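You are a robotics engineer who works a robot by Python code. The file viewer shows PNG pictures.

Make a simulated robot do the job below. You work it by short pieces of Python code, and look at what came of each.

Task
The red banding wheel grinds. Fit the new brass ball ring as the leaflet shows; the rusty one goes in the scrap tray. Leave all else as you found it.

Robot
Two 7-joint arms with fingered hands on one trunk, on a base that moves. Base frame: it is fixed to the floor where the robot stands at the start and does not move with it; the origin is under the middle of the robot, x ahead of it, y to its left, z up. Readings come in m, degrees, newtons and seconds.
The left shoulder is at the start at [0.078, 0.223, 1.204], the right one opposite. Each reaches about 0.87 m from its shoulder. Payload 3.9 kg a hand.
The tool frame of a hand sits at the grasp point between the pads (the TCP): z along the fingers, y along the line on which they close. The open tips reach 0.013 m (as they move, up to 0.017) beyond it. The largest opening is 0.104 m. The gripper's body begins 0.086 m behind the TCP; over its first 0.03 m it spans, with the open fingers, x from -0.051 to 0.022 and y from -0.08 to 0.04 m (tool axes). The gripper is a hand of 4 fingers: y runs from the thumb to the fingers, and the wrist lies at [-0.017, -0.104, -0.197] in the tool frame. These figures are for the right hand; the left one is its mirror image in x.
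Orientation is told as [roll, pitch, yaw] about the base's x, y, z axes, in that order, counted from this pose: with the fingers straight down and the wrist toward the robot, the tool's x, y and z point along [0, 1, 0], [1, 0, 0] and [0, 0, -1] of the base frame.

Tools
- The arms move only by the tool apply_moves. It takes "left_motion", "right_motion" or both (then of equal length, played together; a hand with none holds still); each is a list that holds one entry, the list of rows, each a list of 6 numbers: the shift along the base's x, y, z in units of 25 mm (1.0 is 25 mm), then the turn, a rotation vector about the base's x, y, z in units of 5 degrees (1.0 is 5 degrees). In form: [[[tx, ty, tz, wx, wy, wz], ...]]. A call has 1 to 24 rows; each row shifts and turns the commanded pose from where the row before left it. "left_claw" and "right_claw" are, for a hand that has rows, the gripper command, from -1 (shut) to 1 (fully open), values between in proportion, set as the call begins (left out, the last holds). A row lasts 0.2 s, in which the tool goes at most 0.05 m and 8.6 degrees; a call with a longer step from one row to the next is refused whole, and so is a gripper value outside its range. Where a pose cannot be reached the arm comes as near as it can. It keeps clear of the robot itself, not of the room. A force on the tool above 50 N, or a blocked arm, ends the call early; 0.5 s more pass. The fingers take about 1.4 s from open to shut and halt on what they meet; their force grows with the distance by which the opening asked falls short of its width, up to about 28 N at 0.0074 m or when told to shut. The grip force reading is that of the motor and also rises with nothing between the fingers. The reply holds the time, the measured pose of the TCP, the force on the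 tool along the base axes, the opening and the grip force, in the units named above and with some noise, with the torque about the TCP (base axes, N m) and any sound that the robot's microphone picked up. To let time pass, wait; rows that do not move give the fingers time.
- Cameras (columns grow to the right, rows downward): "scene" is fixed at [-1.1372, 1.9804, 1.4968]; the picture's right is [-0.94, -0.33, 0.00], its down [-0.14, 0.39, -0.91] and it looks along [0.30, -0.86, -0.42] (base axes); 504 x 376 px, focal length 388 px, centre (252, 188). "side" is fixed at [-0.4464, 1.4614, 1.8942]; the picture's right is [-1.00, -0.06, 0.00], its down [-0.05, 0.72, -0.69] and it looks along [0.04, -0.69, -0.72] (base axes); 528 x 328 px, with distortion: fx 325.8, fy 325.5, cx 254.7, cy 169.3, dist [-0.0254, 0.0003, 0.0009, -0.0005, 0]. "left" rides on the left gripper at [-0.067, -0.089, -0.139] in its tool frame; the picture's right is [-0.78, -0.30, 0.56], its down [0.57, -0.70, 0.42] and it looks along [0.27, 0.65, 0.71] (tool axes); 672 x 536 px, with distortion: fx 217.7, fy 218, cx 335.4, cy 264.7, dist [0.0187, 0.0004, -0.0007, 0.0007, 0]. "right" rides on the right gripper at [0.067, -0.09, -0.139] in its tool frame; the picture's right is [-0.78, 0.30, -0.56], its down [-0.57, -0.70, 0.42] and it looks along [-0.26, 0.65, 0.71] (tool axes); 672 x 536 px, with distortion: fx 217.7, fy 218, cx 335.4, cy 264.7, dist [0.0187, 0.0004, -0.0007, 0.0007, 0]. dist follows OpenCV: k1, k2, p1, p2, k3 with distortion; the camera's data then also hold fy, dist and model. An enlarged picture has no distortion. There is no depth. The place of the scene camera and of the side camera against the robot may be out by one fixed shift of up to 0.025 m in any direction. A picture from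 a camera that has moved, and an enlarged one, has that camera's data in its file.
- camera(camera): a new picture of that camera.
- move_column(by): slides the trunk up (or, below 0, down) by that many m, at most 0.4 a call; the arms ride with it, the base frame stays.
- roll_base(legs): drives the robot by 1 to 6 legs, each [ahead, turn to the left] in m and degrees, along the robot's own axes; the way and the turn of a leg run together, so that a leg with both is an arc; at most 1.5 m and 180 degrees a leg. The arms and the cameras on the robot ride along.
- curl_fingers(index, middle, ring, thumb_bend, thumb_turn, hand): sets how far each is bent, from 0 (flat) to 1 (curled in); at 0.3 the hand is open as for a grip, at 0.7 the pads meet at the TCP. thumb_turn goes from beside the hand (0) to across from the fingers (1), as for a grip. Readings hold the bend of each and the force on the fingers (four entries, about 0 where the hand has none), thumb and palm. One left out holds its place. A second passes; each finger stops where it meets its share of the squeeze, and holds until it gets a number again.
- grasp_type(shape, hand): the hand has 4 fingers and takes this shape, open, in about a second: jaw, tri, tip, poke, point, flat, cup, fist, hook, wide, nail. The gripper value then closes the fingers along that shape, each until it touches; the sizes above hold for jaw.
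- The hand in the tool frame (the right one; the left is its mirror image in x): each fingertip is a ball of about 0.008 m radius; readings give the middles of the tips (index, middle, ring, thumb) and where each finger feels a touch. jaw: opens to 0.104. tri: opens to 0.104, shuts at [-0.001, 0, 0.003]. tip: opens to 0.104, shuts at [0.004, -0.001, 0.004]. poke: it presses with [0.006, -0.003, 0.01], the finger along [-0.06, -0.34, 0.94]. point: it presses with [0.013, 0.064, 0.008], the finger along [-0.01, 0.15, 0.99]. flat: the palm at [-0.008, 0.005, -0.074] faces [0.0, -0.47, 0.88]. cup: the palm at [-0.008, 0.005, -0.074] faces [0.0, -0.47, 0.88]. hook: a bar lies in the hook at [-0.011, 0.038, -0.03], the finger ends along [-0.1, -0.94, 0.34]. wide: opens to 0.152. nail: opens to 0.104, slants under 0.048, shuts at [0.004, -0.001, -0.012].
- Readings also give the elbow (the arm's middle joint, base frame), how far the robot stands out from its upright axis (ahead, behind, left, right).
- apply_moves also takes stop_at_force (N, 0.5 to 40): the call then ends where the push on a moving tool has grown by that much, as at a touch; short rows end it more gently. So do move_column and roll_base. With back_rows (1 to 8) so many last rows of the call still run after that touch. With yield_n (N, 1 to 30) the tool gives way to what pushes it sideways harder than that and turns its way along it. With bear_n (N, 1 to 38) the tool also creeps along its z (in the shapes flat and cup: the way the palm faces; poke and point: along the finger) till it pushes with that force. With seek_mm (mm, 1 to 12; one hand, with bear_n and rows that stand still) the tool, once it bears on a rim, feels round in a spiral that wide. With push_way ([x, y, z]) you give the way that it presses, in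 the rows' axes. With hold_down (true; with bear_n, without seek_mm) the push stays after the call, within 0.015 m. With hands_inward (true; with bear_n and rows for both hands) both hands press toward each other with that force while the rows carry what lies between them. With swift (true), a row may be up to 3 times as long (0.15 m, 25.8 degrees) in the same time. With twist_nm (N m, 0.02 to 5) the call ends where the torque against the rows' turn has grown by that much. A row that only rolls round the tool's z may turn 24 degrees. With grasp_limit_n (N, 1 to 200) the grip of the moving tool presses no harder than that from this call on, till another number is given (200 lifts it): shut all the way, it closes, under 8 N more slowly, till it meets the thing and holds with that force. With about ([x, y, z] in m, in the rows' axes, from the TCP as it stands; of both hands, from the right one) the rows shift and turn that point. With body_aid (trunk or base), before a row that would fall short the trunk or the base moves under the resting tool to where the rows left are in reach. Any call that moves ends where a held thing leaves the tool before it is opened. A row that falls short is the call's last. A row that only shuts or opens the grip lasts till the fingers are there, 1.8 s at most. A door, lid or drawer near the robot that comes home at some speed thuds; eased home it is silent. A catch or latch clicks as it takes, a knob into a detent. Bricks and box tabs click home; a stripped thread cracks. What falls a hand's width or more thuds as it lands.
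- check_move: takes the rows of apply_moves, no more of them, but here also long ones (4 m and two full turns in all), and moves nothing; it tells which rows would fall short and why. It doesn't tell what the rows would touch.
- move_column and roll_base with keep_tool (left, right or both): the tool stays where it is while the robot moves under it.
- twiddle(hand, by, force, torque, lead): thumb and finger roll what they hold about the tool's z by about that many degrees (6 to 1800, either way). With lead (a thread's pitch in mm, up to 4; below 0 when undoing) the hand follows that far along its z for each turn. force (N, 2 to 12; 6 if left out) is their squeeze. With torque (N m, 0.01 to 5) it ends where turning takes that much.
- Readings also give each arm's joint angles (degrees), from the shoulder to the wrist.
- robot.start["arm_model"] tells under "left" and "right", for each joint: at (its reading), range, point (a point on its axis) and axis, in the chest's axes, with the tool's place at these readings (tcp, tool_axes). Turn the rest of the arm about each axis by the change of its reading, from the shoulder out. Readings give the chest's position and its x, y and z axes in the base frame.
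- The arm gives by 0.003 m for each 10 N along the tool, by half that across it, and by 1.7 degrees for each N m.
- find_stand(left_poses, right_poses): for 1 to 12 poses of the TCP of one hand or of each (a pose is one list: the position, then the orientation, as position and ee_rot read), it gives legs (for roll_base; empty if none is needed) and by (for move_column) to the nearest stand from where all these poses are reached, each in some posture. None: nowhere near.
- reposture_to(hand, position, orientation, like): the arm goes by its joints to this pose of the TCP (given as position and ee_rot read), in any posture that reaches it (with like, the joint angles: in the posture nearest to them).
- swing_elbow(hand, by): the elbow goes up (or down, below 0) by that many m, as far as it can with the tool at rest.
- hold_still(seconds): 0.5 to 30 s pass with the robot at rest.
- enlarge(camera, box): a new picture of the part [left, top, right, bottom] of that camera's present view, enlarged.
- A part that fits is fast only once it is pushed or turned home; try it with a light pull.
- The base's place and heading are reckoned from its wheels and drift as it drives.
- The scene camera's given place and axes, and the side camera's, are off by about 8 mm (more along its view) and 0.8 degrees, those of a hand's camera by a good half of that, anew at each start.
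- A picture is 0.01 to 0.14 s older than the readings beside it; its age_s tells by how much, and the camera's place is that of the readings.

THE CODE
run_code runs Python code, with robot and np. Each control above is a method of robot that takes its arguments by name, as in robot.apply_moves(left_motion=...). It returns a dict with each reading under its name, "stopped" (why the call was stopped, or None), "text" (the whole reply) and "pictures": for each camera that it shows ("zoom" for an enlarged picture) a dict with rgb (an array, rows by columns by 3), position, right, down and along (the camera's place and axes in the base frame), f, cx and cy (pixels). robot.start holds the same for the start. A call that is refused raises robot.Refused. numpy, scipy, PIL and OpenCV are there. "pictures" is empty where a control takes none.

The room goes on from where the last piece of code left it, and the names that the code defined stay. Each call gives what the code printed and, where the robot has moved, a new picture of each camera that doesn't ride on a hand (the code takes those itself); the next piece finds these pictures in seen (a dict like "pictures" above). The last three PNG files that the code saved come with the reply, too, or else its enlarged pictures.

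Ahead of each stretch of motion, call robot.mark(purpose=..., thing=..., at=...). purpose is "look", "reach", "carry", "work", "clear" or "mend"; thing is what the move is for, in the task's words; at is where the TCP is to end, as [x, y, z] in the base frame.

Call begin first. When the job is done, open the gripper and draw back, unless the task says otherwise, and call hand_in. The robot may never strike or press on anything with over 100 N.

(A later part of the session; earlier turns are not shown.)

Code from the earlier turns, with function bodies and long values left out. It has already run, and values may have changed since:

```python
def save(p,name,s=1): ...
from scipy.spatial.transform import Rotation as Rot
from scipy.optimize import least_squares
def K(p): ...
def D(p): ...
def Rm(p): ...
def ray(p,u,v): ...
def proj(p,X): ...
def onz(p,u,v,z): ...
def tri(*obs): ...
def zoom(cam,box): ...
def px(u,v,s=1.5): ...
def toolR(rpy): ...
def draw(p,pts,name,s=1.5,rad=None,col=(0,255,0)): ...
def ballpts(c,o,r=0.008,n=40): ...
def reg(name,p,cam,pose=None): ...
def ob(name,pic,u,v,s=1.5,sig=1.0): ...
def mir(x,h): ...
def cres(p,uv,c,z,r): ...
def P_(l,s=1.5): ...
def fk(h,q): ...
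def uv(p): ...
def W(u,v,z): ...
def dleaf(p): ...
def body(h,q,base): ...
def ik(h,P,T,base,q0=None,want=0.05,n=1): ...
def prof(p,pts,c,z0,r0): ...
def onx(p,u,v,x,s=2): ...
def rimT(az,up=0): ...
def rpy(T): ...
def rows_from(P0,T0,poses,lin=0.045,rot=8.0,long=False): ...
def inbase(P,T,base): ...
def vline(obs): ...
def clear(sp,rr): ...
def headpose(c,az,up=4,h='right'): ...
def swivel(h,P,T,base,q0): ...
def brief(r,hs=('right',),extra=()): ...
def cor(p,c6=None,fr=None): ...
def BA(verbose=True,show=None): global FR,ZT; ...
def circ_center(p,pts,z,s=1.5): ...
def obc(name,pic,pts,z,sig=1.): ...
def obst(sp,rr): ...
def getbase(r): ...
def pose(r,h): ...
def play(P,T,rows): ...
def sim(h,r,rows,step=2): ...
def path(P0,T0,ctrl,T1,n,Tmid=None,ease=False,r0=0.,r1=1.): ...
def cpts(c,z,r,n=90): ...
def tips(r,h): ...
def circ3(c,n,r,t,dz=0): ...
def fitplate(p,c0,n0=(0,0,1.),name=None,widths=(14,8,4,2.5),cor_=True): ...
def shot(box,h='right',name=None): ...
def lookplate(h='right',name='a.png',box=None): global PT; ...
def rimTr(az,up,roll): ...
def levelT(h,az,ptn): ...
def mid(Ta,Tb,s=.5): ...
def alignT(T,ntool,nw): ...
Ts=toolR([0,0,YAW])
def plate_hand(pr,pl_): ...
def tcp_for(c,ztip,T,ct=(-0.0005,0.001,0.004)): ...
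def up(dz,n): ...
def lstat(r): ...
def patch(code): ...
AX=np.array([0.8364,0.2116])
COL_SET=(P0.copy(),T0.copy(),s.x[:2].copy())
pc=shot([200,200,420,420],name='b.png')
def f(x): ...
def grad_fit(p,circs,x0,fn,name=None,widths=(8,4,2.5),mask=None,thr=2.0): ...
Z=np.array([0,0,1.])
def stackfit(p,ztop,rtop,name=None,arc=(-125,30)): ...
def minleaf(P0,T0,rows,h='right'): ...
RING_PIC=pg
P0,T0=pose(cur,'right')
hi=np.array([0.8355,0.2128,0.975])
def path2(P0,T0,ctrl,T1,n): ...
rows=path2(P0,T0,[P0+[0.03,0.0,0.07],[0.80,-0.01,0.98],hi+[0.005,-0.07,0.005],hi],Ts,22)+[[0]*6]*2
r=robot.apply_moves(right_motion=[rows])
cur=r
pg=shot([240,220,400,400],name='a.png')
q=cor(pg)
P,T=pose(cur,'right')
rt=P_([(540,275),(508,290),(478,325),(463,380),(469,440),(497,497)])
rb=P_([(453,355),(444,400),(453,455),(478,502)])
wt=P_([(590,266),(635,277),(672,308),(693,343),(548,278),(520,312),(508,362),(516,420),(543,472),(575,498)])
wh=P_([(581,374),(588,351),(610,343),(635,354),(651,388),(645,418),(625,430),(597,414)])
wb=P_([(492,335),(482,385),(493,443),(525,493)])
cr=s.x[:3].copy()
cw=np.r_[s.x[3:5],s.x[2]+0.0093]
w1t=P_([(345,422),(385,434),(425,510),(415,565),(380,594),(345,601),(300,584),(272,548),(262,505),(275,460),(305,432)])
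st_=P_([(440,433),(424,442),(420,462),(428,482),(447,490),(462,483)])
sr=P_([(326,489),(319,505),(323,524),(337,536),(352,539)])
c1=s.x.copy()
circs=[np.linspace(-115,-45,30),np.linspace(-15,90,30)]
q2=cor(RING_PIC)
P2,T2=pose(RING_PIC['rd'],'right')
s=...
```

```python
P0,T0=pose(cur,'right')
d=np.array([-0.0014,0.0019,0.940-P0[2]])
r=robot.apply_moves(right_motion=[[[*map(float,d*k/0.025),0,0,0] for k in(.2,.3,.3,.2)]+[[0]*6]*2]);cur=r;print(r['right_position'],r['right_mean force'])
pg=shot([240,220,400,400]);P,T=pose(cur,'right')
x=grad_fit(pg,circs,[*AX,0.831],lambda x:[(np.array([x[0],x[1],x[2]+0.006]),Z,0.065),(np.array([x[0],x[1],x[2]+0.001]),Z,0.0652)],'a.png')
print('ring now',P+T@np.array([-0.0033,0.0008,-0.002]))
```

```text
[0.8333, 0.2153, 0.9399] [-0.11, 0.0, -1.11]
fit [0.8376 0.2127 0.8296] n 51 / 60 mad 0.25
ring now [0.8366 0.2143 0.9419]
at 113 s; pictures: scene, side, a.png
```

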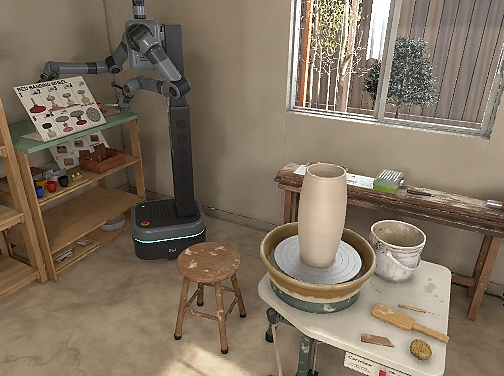

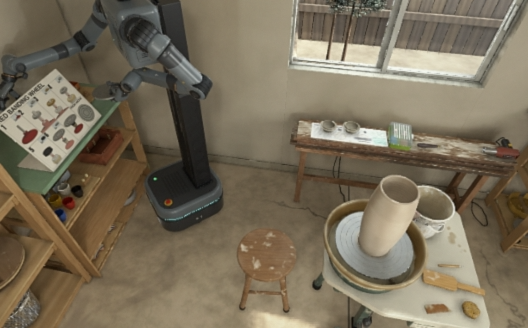

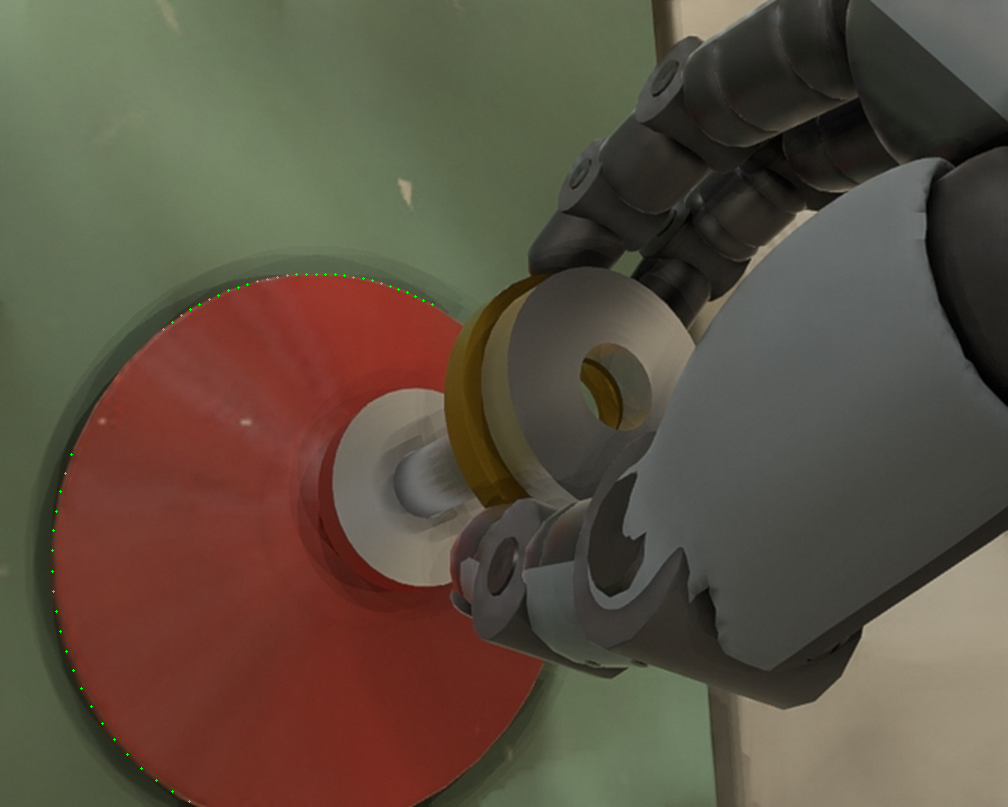

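```python
robot.mark(purpose='work',thing='new brass ball ring',at=[0.8335,0.2138,0.885])
rows=[[0.004,-0.056,-0.04,0,0,0],[0,0,-0.04,0,0,0]]+up(-0.018,7)
r=robot.apply_moves(right_motion=[rows],stop_at_force=3); brief(r); cur=r
pg=shot([240,220,400,400],name='a.png')
```

```text
t 114.9 stopped: stopped in row 7 (right hand): the force on the tool changed by as much as was asked; the commanded pose now lies on the row's line, as far along as the tool got
  right position [0.8335, 0.2139, 0.9304]
  right ee_rot [-0.1, -0.1, 60.0]
  right force [1.7, 0.5, -2.2]
  right ft_torque [-0.01, 0.01, 0.03]
  right grip_width 0.0387
  right bend [0.57, 0.57, 1.0, 0.56, 1.0]
  right finger forces [7.3, 8.4, 0.0, 0.0, 12.6, 0.0]
  right fingertips [[0.0093, 0.0257, 0.0043], [-0.0106, 0.0262, 0.0028], [-0.0305, -0.0055, -0.0641], [0.0004, -0.0313, 0.0019]]
  right joint angles [26.6, 36.0, -23.2, 80.6, 45.4, -56.1, -4.5]
  right elbow [0.5377, -0.1242, 1.1323]
  base [0.1336, 0.0459, 35.8] [0.1357, 0.0436, 1.3329]
  + left_touch [[-0.0113, 0.0315, 0.0056], [0.0105, 0.0281, 0.0045], None, [-0.0092, 0.0223, -0.0163]]
  + right_touch [[0.0065, 0.021, 0.0041], [-0.0084, 0.0221, 0.0033], None, [0.0003, -0.0248, 0.0033]]
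  + right joints allow a turn about the tool's z of [130.0, -60.0]
  + stopped in row 7 (right hand) the force on the tool changed by as much as was asked; the commanded pose now lies on the row's line, as far along as the tool got
at 115 s; pictures: scene, side, a.png
```

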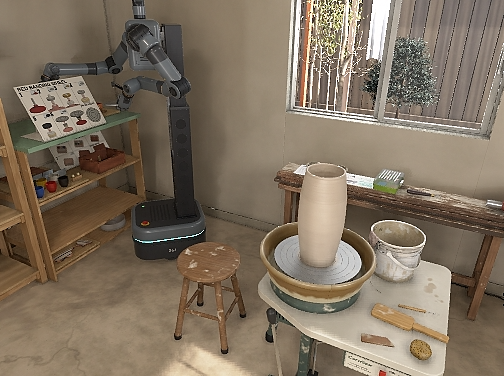

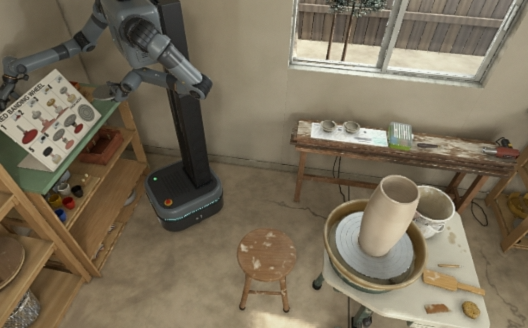

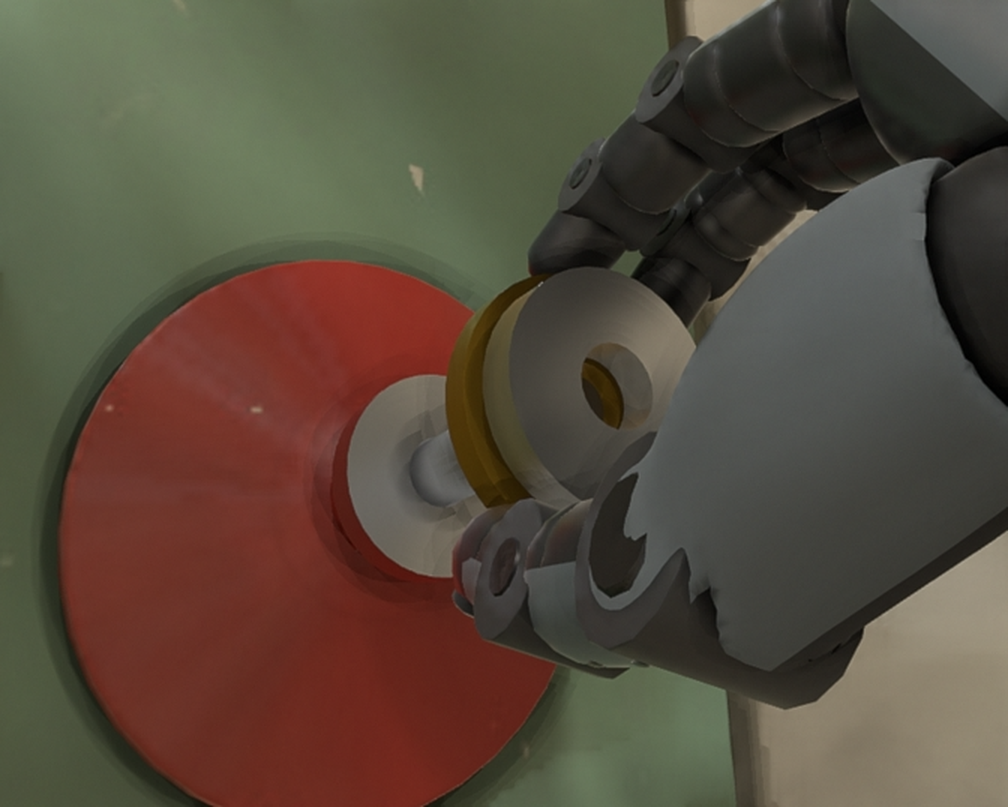

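```python
rows=[[0.036,0.008,-0.04,0,0,0]]+up(-0.014,5)+[[0]*6]*2
r=robot.apply_moves(right_motion=[rows],stop_at_force=5); brief(r); cur=r
pg=shot([240,220,400,400],name='a.png')
```

```text
t 116.7 stopped: None
  right position [0.8335, 0.2135, 0.9168]
  right ee_rot [-0.2, -0.1, 60.0]
  right force [1.2, -0.6, -0.9]
  right ft_torque [0.0, 0.02, -0.02]
  right grip_width 0.0386
  right bend [0.57, 0.57, 1.0, 0.56, 1.0]
  right finger forces [7.6, 8.0, 0.1, 0.0, 13.1, 0.1]
  right fingertips [[0.0093, 0.0257, 0.0043], [-0.0109, 0.0249, 0.0033], [-0.03, -0.0055, -0.0644], [0.0011, -0.0309, 0.0031]]
  right joint angles [26.6, 35.2, -23.8, 78.4, 45.4, -54.4, -5.5]
  right elbow [0.535, -0.1225, 1.1335]
  base [0.1336, 0.0459, 35.8] [0.1354, 0.0433, 1.3329]
  + left_mean force [-0.37, -0.11, -0.1]
  + left_touch [[-0.0105, 0.0327, 0.0058], [0.0101, 0.0277, 0.0048], None, [-0.0095, 0.0227, -0.0159]]
  + right_mean force [0.6, 0.44, -1.12]
  + right_touch [[0.0065, 0.0211, 0.0036], [-0.0088, 0.021, 0.0024], None, [0.0013, -0.0259, 0.0028]]
  + right joints allow a turn about the tool's z of [130.0, -50.0]
at 117 s; pictures: scene, side, a.png
```

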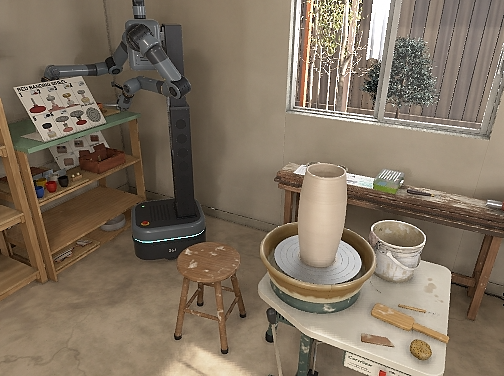

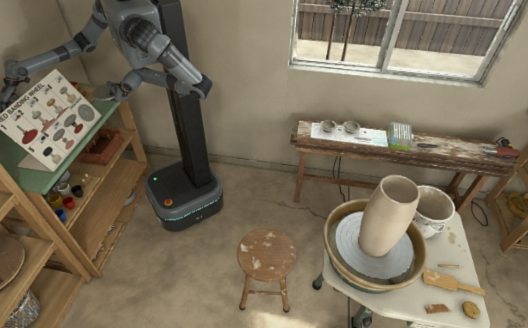

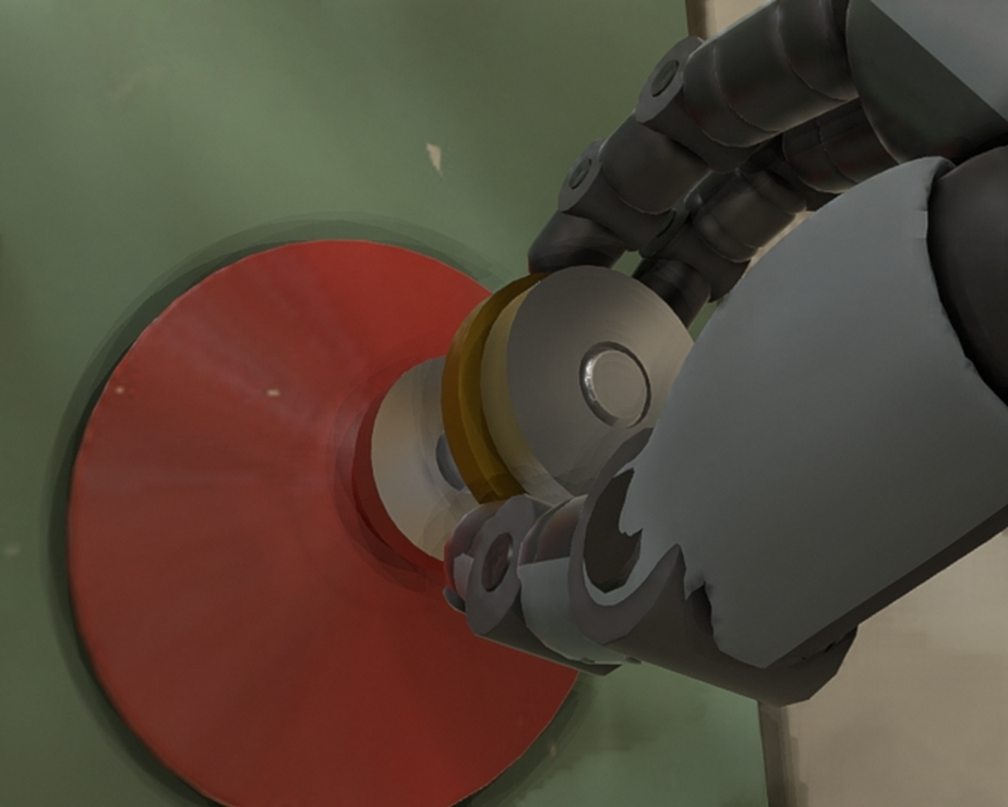

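```python
r=robot.apply_moves(right_motion=[[[0.004,0,-0.2,0,0,0]]*5+up(-0.012,5)],stop_at_force=4.5); brief(r); cur=r
pg=shot([240,220,400,400],name='a.png')
```

```text
t 119.3 stopped: stopped in row 10 (right hand): the force on the tool changed by as much as was asked; the commanded pose now lies on the row's line, as far along as the tool got
  right position [0.8355, 0.2143, 0.8859]
  right ee_rot [-0.2, -0.1, 60.0]
  right force [-0.8, -0.4, 1.5]
  right ft_torque [0.04, 0.02, 0.02]
  right grip_width 0.0366
  right bend [0.56, 0.57, 1.0, 0.55, 1.0]
  right finger forces [7.3, 7.8, 0.0, 0.0, 13.5, 0.0]
  right fingertips [[0.0093, 0.0257, 0.0043], [-0.0109, 0.0249, 0.0033], [-0.03, -0.0055, -0.0644], [-0.0002, -0.0313, 0.0038]]
  right joint angles [27.0, 33.1, -25.1, 73.0, 45.5, -50.2, -8.0]
  right elbow [0.5338, -0.107, 1.127]
  base [0.1336, 0.0459, 35.8] [0.1353, 0.0439, 1.3316]
  + left_touch [[-0.0115, 0.0321, 0.0067], [0.0104, 0.0278, 0.0051], None, [-0.009, 0.0214, -0.0164]]
  + right_touch [[0.0058, 0.0212, 0.0039], [-0.0088, 0.0196, 0.0036], None, [0.0, -0.025, 0.0032]]
  + right joints allow a turn about the tool's z of [120.0, -50.0]
  + stopped in row 10 (right hand) the force on the tool changed by as much as was asked; the commanded pose now lies on the row's line, as far along as the tool got
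at 119 s; pictures: scene, side, a.png
```

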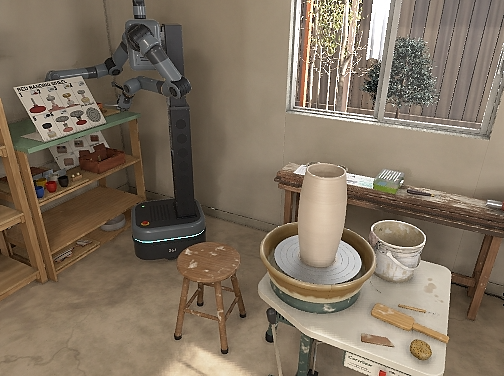

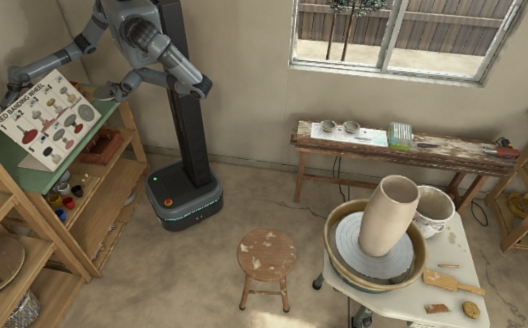

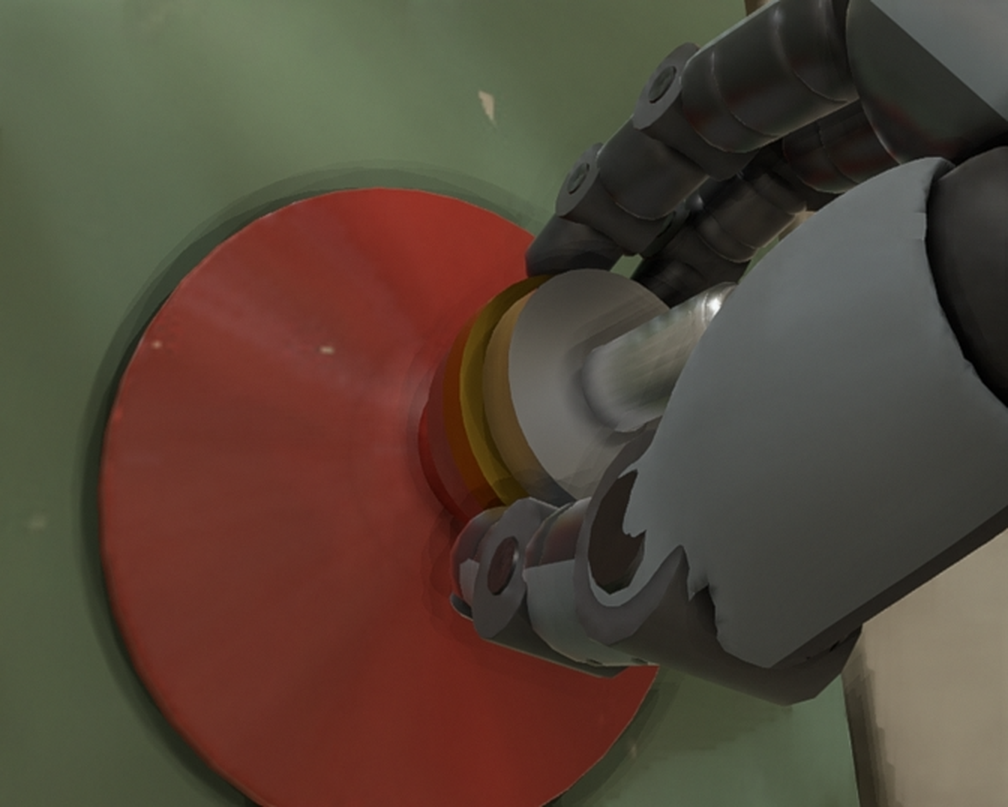

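```python
q=cor(pc);s=least_squares(lambda x:cres(q,P_([(374,582),(381,557),(403,547),(424,557),(431,580),(424,603),(403,612),(382,603)]),x[:2],0.8432,x[2]),[0.739,0.075,0.007]);print(s.x,COL_SET[2])
cc=0.5*(s.x[:2]+COL_SET[2])
P0,T0=pose(cur,'right')
robot.mark(purpose='clear',thing='new brass ball ring',at=[float(P0[0]),float(P0[1]),0.95])
r=robot.apply_moves(right_motion=[[[0]*6]*2+up(0.95-P0[2],4)],right_claw=0.4);cur=r;print(r['right_position'],r['stopped'])
pst=shot([240,220,400,400],name='a.png')
P1=np.array([P0[0],P0[1],0.95])
Pg=np.array([cc[0],cc[1],0.8455])-Ts@np.array([-0.001,-0.002,0]);hi=Pg+[0,0,0.035]
rows=path(P1,T0,[P1+[-0.02,-0.09,0.015],hi+[0,0,0.05],hi],Ts,9,ease=True)+path(hi,Ts,[Pg],Ts,4,ease=True)+[[0]*6]*2
print(minleaf(P1,T0,rows),[(np.round(np.linalg.norm(P[:2]-AX),3),np.round(P[2],3)) for P,T in play(P1,T0,rows)][:5]);assert minleaf(P1,T0,rows)>0.04
robot.mark(purpose='reach',thing='black collar',at=[float(v) for v in Pg])
r=robot.apply_moves(right_motion=[rows]); brief(r); cur=r; lstat(r)
pg=shot([240,220,400,400],name='b.png')
```

```text
[0.737  0.0743 0.0073] [0.7392 0.075 ]
[0.8372, 0.2116, 0.9491] None
0.043023739378036815 [(np.float64(0.017), np.float64(0.952)), (np.float64(0.043), np.float64(0.954)), (np.float64(0.073), np.float64(0.951)), (np.float64(0.102), np.float64(0.945)), (np.float64(0.127), np.float64(0.934))]
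t 125.2 stopped: None
  right position [0.7368, 0.0755, 0.844]
  right ee_rot [-0.2, -0.1, 60.0]
  right force [0.0, 0.4, 0.7]
  right ft_torque [-0.02, 0.0, -0.01]
  right grip_width 0.0729
  right bend [0.42, 0.42, 0.95, 0.43, 0.99]
  right finger forces [0.0, 0.0, 0.1, 0.1, 0.1, 0.0]
  right fingertips [[0.0111, 0.0433, 0.0042], [-0.0111, 0.0444, 0.0045], [-0.0296, -0.0068, -0.0551], [-0.0001, -0.0444, 0.003]]
  right joint angles [-4.7, 42.1, -16.5, 100.7, 43.4, -46.1, -8.2]
  right elbow [0.434, -0.2476, 1.1116]
  base [0.1336, 0.0459, 35.8] [0.1357, 0.0437, 1.3316]
  + left_mean force [0.69, -0.31, -0.2]
  + left_touch [[-0.011, 0.0316, 0.0063], [0.0101, 0.0274, 0.0049], None, [-0.0087, 0.0222, -0.0157]]
  + right_mean force [0.15, 0.09, -0.44]
  + right joints allow a turn about the tool's z of [210.0, -180.0]
  left [-0.0101, 0.0368, 0.0045] [-0.0098, 0.0173, -0.0164] [21.4, 8.8, 0.1, 0.0, 23.7, 0.0]
at 125 s; pictures: scene, side, a.png, b.png
```

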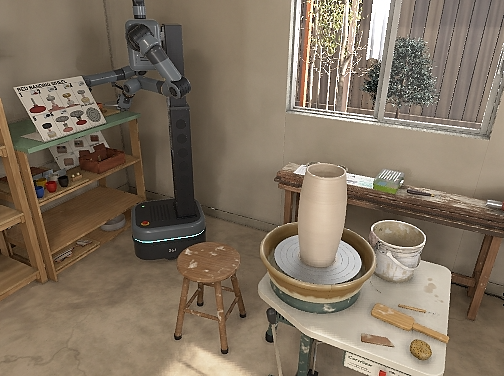

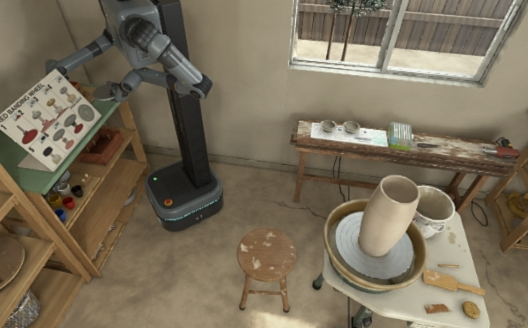

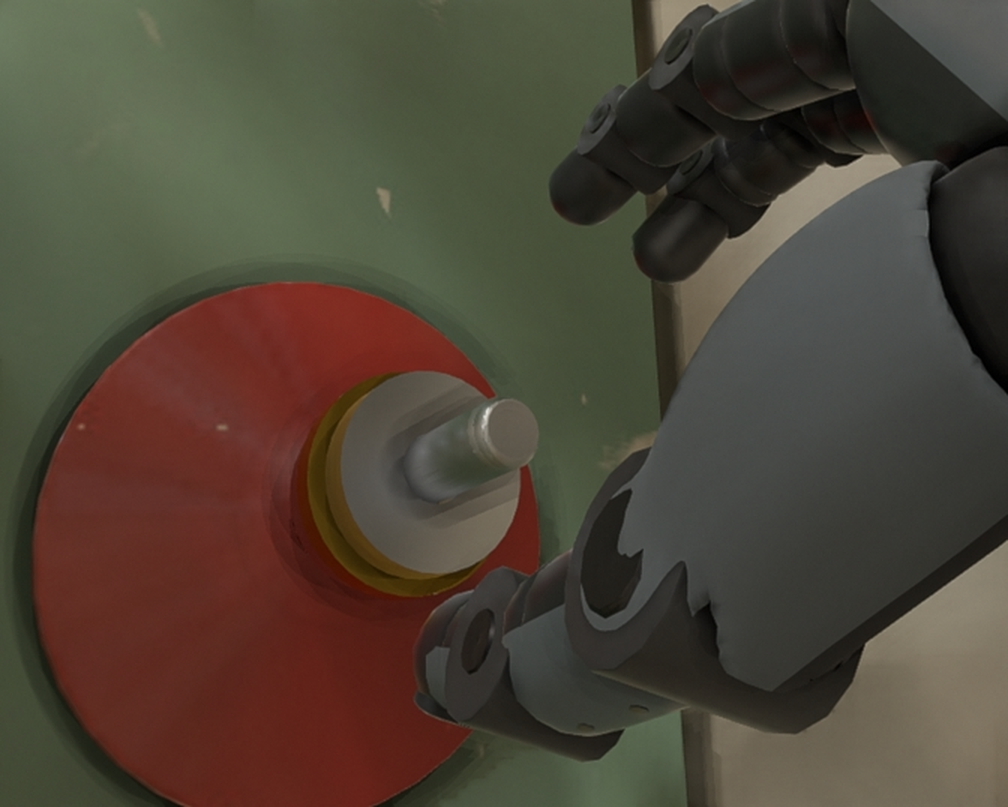

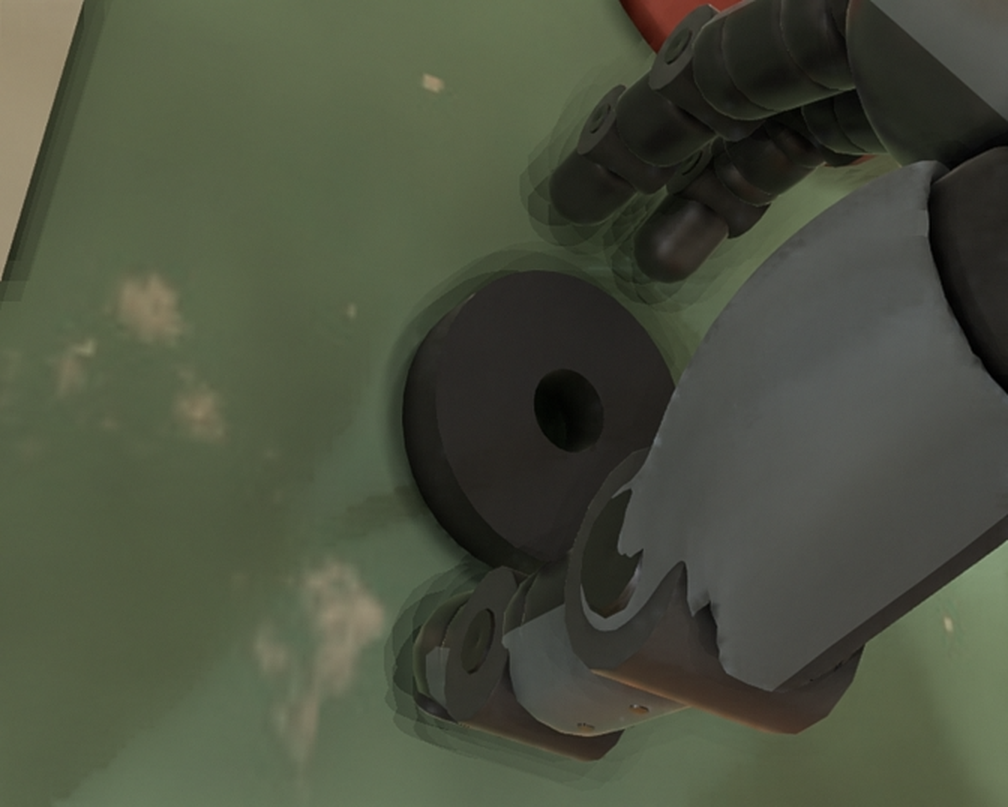

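```python
r=robot.apply_moves(right_motion=[[[0,0,-0.03,0,0,0]]+[[0]*6]*6],right_claw=-1,grasp_limit_n=12); brief(r); cur=r
assert r['right_finger forces'][4]>7
robot.mark(purpose='carry',thing='black collar',at=[0.8355,0.2128,0.908])
r=robot.apply_moves(right_motion=[up(0.018,3)]); brief(r); cur=r
pg=shot([240,220,400,400],name='a.png')
```

```text
t 127.8 stopped: None
  right position [0.7373, 0.0753, 0.8442]
  right ee_rot [-0.2, -0.1, 60.0]
  right force [0.4, -0.7, 0.1]
  right ft_torque [-0.01, -0.01, 0.03]
  right grip_width 0.0434
  right bend [0.53, 0.54, 1.0, 0.53, 1.0]
  right finger forces [5.8, 5.8, 0.0, 0.0, 11.6, 0.0]
  right fingertips [[0.0094, 0.0289, 0.0038], [-0.0118, 0.0286, 0.0039], [-0.0298, -0.0055, -0.0629], [-0.0002, -0.0315, 0.0031]]
  right joint angles [-4.6, 42.1, -16.5, 100.5, 43.5, -46.0, -8.4]
  right elbow [0.4386, -0.2472, 1.1123]
  base [0.1336, 0.0459, 35.8] [0.1358, 0.0438, 1.3316]
  + left_mean force [-0.1, -0.22, -0.13]
  + left_touch [[-0.0113, 0.0318, 0.0064], [0.0101, 0.029, 0.0049], None, [-0.0093, 0.0225, -0.0158]]
  + right_mean force [0.0, 0.0, -0.05]
  + right_touch [[0.007, 0.0247, 0.0041], [-0.0089, 0.0237, 0.0043], None, [-0.0002, -0.0247, 0.0026]]
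  + right joints allow a turn about the tool's z of [210.0, -180.0]
t 129.0 stopped: None
  right position [0.737, 0.0768, 0.8618]
  right ee_rot [-0.2, -0.1, 60.0]
  right force [0.2, -1.0, 0.3]
  right ft_torque [0.0, -0.02, 0.01]
  right grip_width 0.0429
  right bend [0.53, 0.54, 1.0, 0.54, 1.0]
  right finger forces [5.7, 5.5, 0.0, 0.1, 11.1, 0.0]
  right fingertips [[0.0094, 0.0289, 0.0038], [-0.0118, 0.0286, 0.0039], [-0.03, -0.0052, -0.0646], [0.0003, -0.0323, 0.0025]]
  right joint angles [-5.1, 43.2, -15.4, 103.4, 43.7, -48.0, -6.9]
  right elbow [0.4375, -0.2488, 1.1118]
  base [0.1336, 0.0459, 35.8] [0.1358, 0.0437, 1.3316]
  + left_touch [[-0.0112, 0.032, 0.006], [0.0093, 0.0284, 0.0055], None, [-0.0086, 0.0224, -0.0171]]
  + right_touch [[0.0073, 0.0242, 0.0038], [-0.0092, 0.0244, 0.004], None, [0.0004, -0.0257, 0.0024]]
  + right joints allow a turn about the tool's z of [210.0, -180.0]
at 129 s; pictures: scene, side, a.png
```

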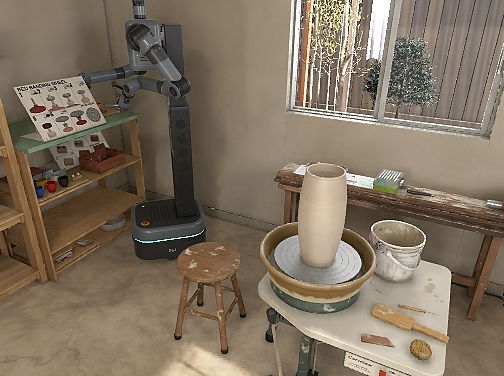

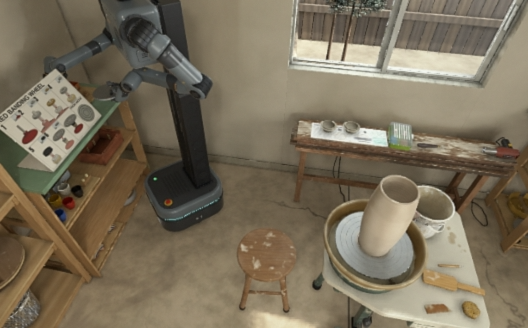

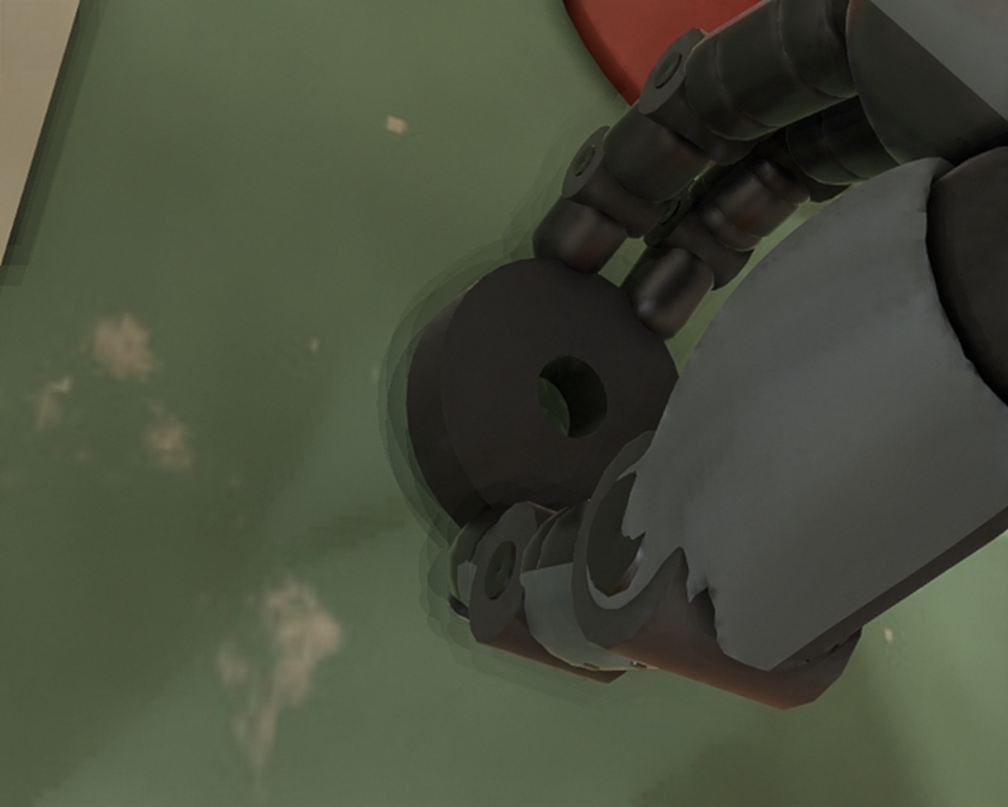

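```python
q=cor(pg);P,T=pose(cur,'right')
ct=P_([(535,258),(490,275),(458,310),(441,370),(448,430),(478,490),(615,288),(668,345),(678,378)])
ch=P_([(538,385),(545,363),(566,355),(591,366),(607,400),(600,428),(579,437),(552,421)])
cb=P_([(420,340),(407,400),(417,465),(450,520)])
s=least_squares(lambda x:cres(q,ct,x[:2],x[2],0.026)+cres(q,ch,x[:2],x[2],x[3])+cres(q,cb,x[4:6],x[2]-0.0122,0.026),[*P[:2],0.861,0.007,*P[:2]]);print(s.x,np.round(s.fun,1))
OC=T.T@(s.x[:3]-P);print(OC,'bottom',T.T@(np.r_[s.x[4:6],s.x[2]-0.0122]-P))
SH=np.array([0.8367,0.2123])
P0,T0=pose(cur,'right');hi=np.array([SH[0],SH[1],0.952])-Ts@np.array([OC[0],OC[1],0])
rows=path2(P0,T0,[P0+[0.03,0,0.08],hi+[-0.005,-0.09,0.02],hi+[0,0,0.015],hi],Ts,13)+[[0]*6]*3
print(minleaf(P0,T0,rows),[(np.round(np.linalg.norm(P[:2]-AX),3),np.round(P[2],3)) for P,T in play(P0,T0,rows)][3:12]);assert minleaf(P0,T0,rows)>0.04
r=robot.apply_moves(right_motion=[rows]); brief(r); cur=r
pg=shot([240,220,400,400]);P,T=pose(cur,'right')
footfn=lambda x:[(np.array([x[0],x[1],x[2]+0.006]),Z,0.065),(np.array([x[0],x[1],x[2]+0.001]),Z,0.0652)]
x=grad_fit(pg,circs,[*AX,0.830],footfn,'a.png')
print('collar now',P+T@OC)
```

```text
[0.7402 0.0785 0.8587 0.0074 0.7398 0.0778] [ 0.4 -0.8 -0.6  0.1  0.6  0.8 -1.6  1.5 -0.7 -0.   1.   0.1  0.2 -0.
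  0.3 -0.3 -1.4  0.5 -0.7  0.1  0.2]
[-0.0019  0.003   0.0031] bottom [-0.0019  0.0023  0.0153]
0.05492732235333281 [(np.float64(0.139), np.float64(0.92)), (np.float64(0.119), np.float64(0.937)), (np.float64(0.094), np.float64(0.95)), (np.float64(0.068), np.float64(0.958)), (np.float64(0.044), np.float64(0.962)), (np.float64(0.023), np.float64(0.961)), (np.float64(0.01), np.float64(0.959)), (np.float64(0.004), np.float64(0.956)), (np.float64(0.003), np.float64(0.953))]
t 132.3 stopped: None
  right position [0.8335, 0.2074, 0.9527]
  right ee_rot [-0.1, 0.0, 60.0]
  right force [0.6, -0.2, -0.3]
  right ft_torque [-0.01, 0.02, 0.02]
  right grip_width 0.0429
  right bend [0.53, 0.54, 1.0, 0.54, 1.0]
  right finger forces [5.8, 5.7, 0.0, 0.1, 11.1, 0.1]
  right fingertips [[0.0094, 0.0289, 0.0038], [-0.0118, 0.0286, 0.0039], [-0.03, -0.0052, -0.0646], [0.0003, -0.0323, 0.0025]]
  right joint angles [26.6, 38.2, -22.6, 83.8, 46.8, -58.5, -3.3]
  right elbow [0.5416, -0.1322, 1.139]
  base [0.1336, 0.0459, 35.7] [0.1343, 0.0433, 1.3334]
  + left_mean force [-0.12, -0.07, -0.15]
  + left_touch [[-0.011, 0.0322, 0.0062], [0.0101, 0.0282, 0.0057], None, [-0.0087, 0.022, -0.0163]]
  + right_mean force [0.08, 0.2, -0.24]
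  + right_touch [[0.0073, 0.0238, 0.0038], [-0.0096, 0.0247, 0.0041], None, [-0.0006, -0.0272, 0.0028]]
  + right joints allow a turn about the tool's z of [130.0, -60.0]
fit [0.8378 0.2125 0.8309] n 60 / 60 mad 0.25
collar now [0.8367 0.2091 0.9496]
at 132 s; pictures: scene, side, a.png
```

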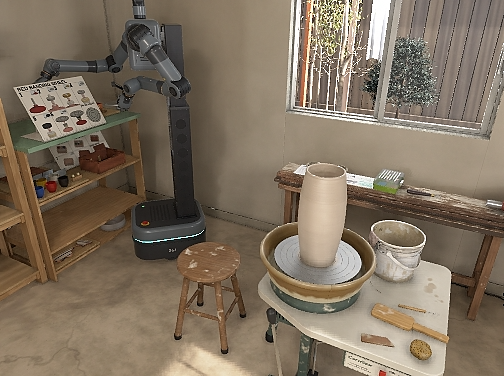

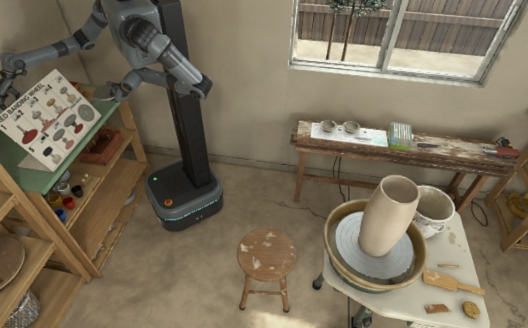

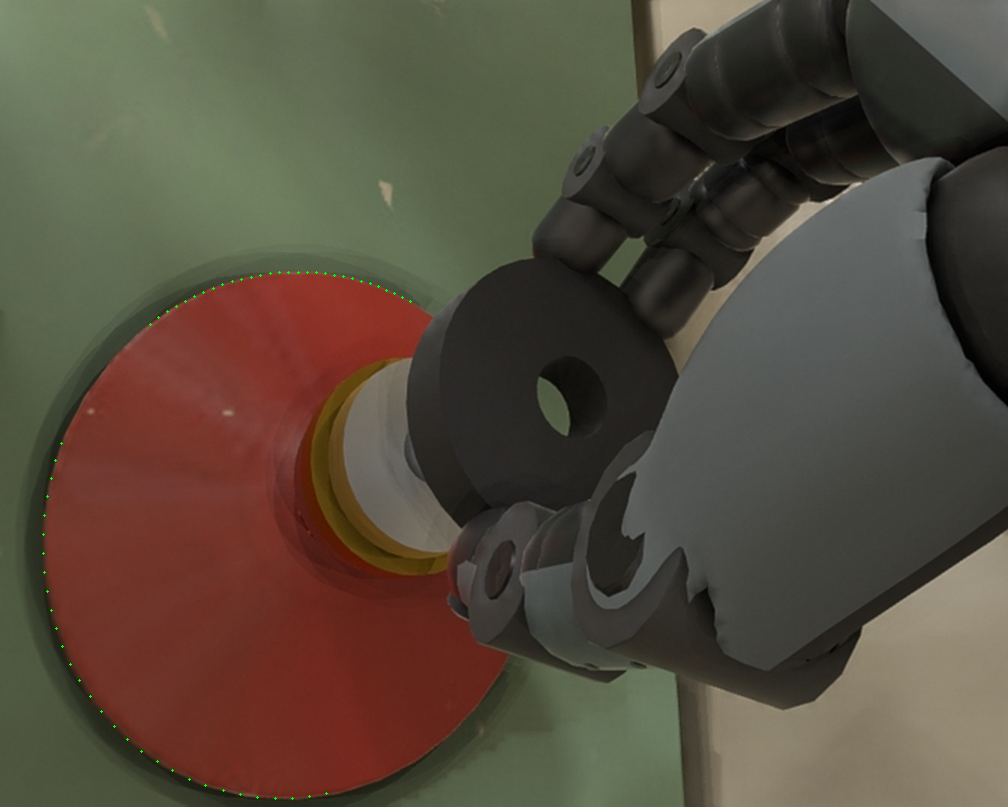

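```python
robot.mark(purpose='work',thing='black collar',at=[0.8347,0.2107,0.909])
r=robot.apply_moves(right_motion=[[[0.024,0.066,-0.08,0,0,0]]*2+[[0]*6]*2]);cur=r;print(r['right_position'],r['right_mean force'])
pg=shot([240,220,400,400]);P,T=pose(cur,'right')
x=grad_fit(pg,circs,[*AX,0.830],footfn,'a.png')
print('collar now',P+T@OC,P+T@np.array([-0.0008,0.0016,0.001]))
```

```text
[0.8357, 0.2106, 0.9486] [0.2, -0.25, 0.1]
fit [0.8364 0.2126 0.829 ] n 53 / 60 mad 0.25
collar now [0.8389 0.2123 0.9455] [0.8372 0.2116 0.9476]
at 133 s; pictures: scene, side, a.png
```

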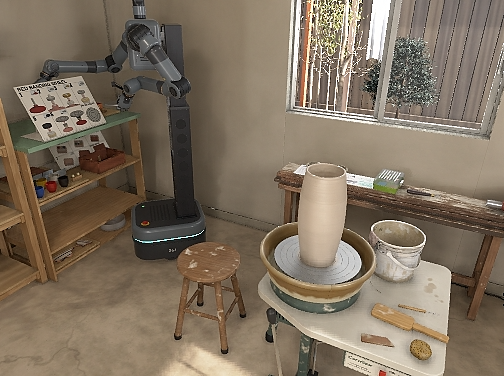

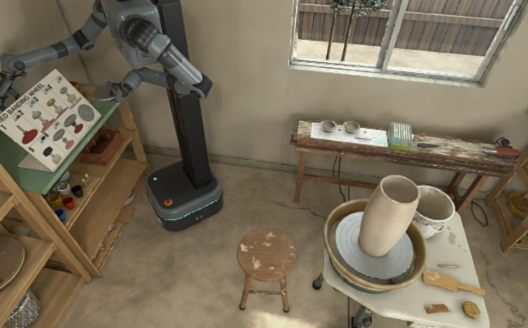

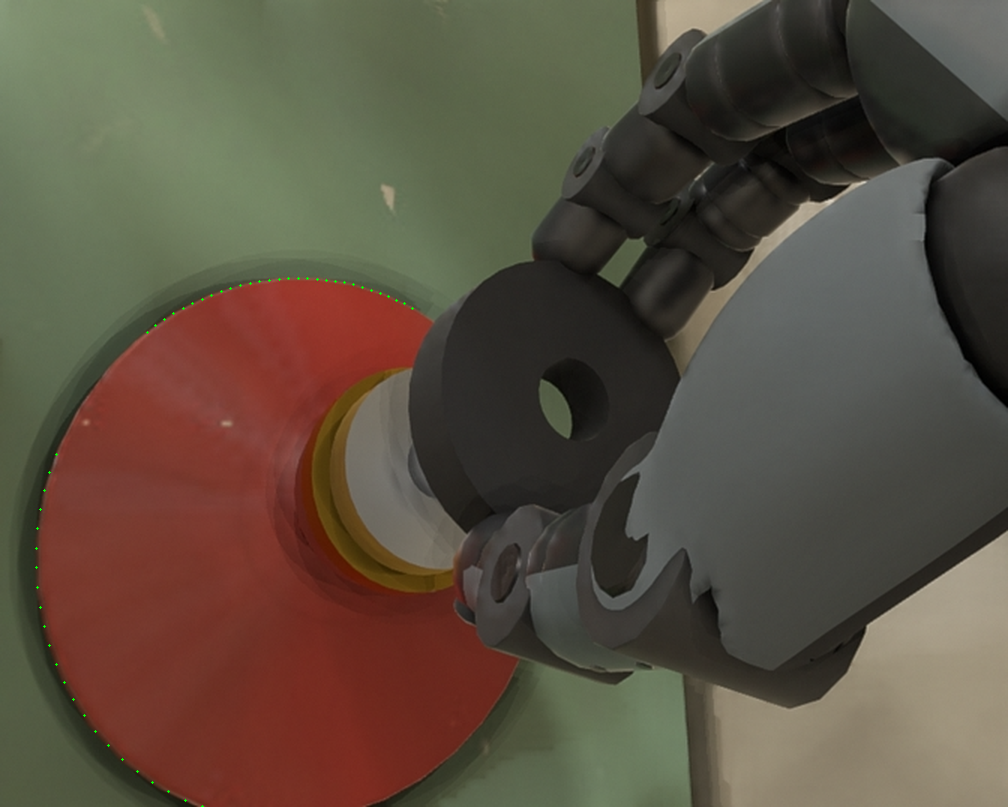

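```python
q=cor(pg)
w=least_squares(lambda x:cres(q,P_([(408,371),(375,388),(352,425),(345,470),(355,515),(380,550),(420,568),(450,570)]),x[:2],x[2],0.021),[*AX,0.896]);print('washer free',w.x,np.round(w.fun,1))
w=least_squares(lambda x:cres(q,P_([(408,371),(375,388),(352,425),(345,470),(355,515),(380,550),(420,568),(450,570)]),x[:2],0.8958,0.021),AX);print('washer z fixed',w.x,np.round(w.fun,1))
ct=P_([(535,261),(492,277),(460,313),(443,373),(450,433),(480,493),(615,290),(668,346),(679,380)]);ch=P_([(540,388),(547,366),(568,358),(593,369),(609,403),(602,431),(581,440),(554,424)])
for dz in(0.0005,0.0015,0.003):
    s=least_squares(lambda x:cres(q,ct,x[:2],P[2]-dz,x[2])+cres(q,ch,x[:2],P[2]-dz,x[3]),[*AX,0.026,0.007]);print(dz,s.x)
```

```text
washer free [0.8368 0.212  0.8948] [ 0.4  0.5 -1.  -0.8  0.5  1.5 -0.6 -0.4]
washer z fixed [0.8364 0.2118] [ 0.   0.3 -1.  -0.7  0.6  1.5 -0.7 -0.7]
0.0005 [0.8354 0.2115 0.0252 0.0072]
0.0015 [0.8361 0.2118 0.0254 0.0072]
0.003 [0.8373 0.2123 0.0257 0.0073]
at 133 s; pictures: none, as the robot has not moved
```

```python
r=robot.apply_moves(right_motion=[up(-0.014,6)+up(-0.02,4)+up(-0.009,4)],stop_at_force=4); brief(r); cur=r
pg=shot([240,220,400,400],name='a.png')
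```

```text
t 135.0 stopped: stopped in row 6 (right hand): the force on the tool changed by as much as was asked; the commanded pose now lies on the row's line, as far along as the tool got
  right position [0.837, 0.2118, 0.9405]
  right ee_rot [-0.1, 0.0, 60.0]
  right force [-0.2, 0.4, 0.0]
  right ft_torque [0.01, 0.01, 0.01]
  right grip_width 0.0427
  right bend [0.53, 0.55, 1.0, 0.54, 1.0]
  right finger forces [5.4, 6.5, 0.1, 0.0, 11.3, 0.0]
  right fingertips [[0.0094, 0.0289, 0.0038], [-0.0108, 0.0275, 0.0037], [-0.03, -0.0052, -0.0646], [0.0011, -0.0321, 0.0037]]
  right joint angles [27.4, 37.1, -23.4, 81.1, 46.6, -57.0, -4.2]
  right elbow [0.5418, -0.1245, 1.1389]
  base [0.1336, 0.0459, 35.7] [0.1342, 0.0432, 1.3334]
  + left_touch [[-0.0114, 0.032, 0.0063], [0.0107, 0.0281, 0.0057], None, [-0.0092, 0.0219, -0.0167]]
  + right_touch [[0.0075, 0.0234, 0.0038], [-0.0089, 0.0231, 0.0034], None, [0.0007, -0.0259, 0.0028]]
  + right joints allow a turn about the tool's z of [130.0, -60.0]
  + stopped in row 6 (right hand) the force on the tool changed by as much as was asked; the commanded pose now lies on the row's line, as far along as the tool got
at 135 s; pictures: scene, side, a.png
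```

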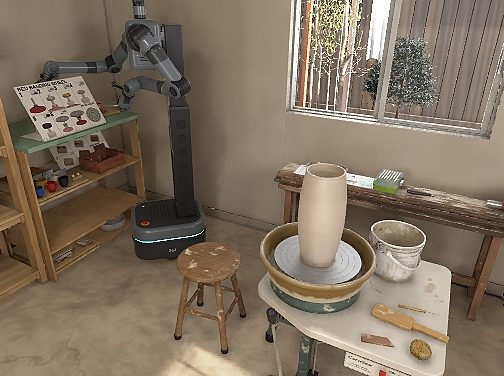

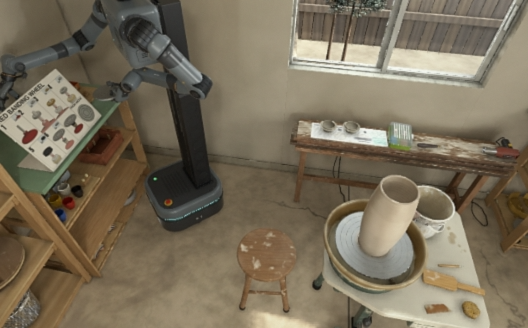

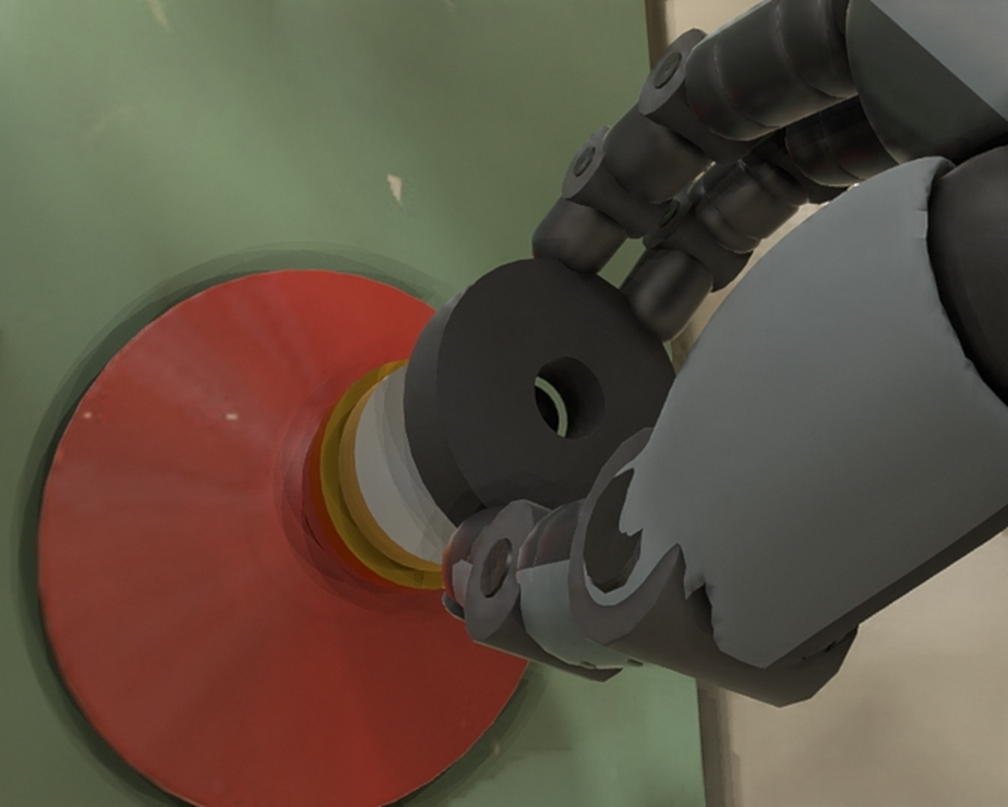

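```python
pz=shot([290,270,350,330],name='a.png')
q=cor(pg);P,T=pose(cur,'right')
wp=P_([(405,364),(380,385),(360,420),(355,460),(365,505),(390,542),(420,560),(442,566)])
w=least_squares(lambda x:cres(q,wp,x[:2],0.8953,0.021),AX);print('washer z fixed',w.x,np.round(w.fun,1))
ct=P_([(533,259),(488,276),(455,311),(438,371),(445,431),(475,491),(615,289),(665,346),(674,380)]);ch=P_([(535,386),(542,364),(563,356),(588,367),(604,401),(597,429),(576,438),(549,422)])
for dz in(0.001,0.0022):
    s=least_squares(lambda x:cres(q,ct,x[:2],P[2]-dz,x[2])+cres(q,ch,x[:2],P[2]-dz,x[3]),[*AX,0.026,0.007]);print(dz,s.x)
```

```text
washer z fixed [0.8386 0.2124] [ 1.8 -0.1 -0.6 -0.8 -0.1  0.9  0.2  0.4]
0.001 [0.8388 0.213  0.0256 0.0073]
0.0022 [0.8397 0.2134 0.0259 0.0073]
at 135 s; pictures: a.png
```

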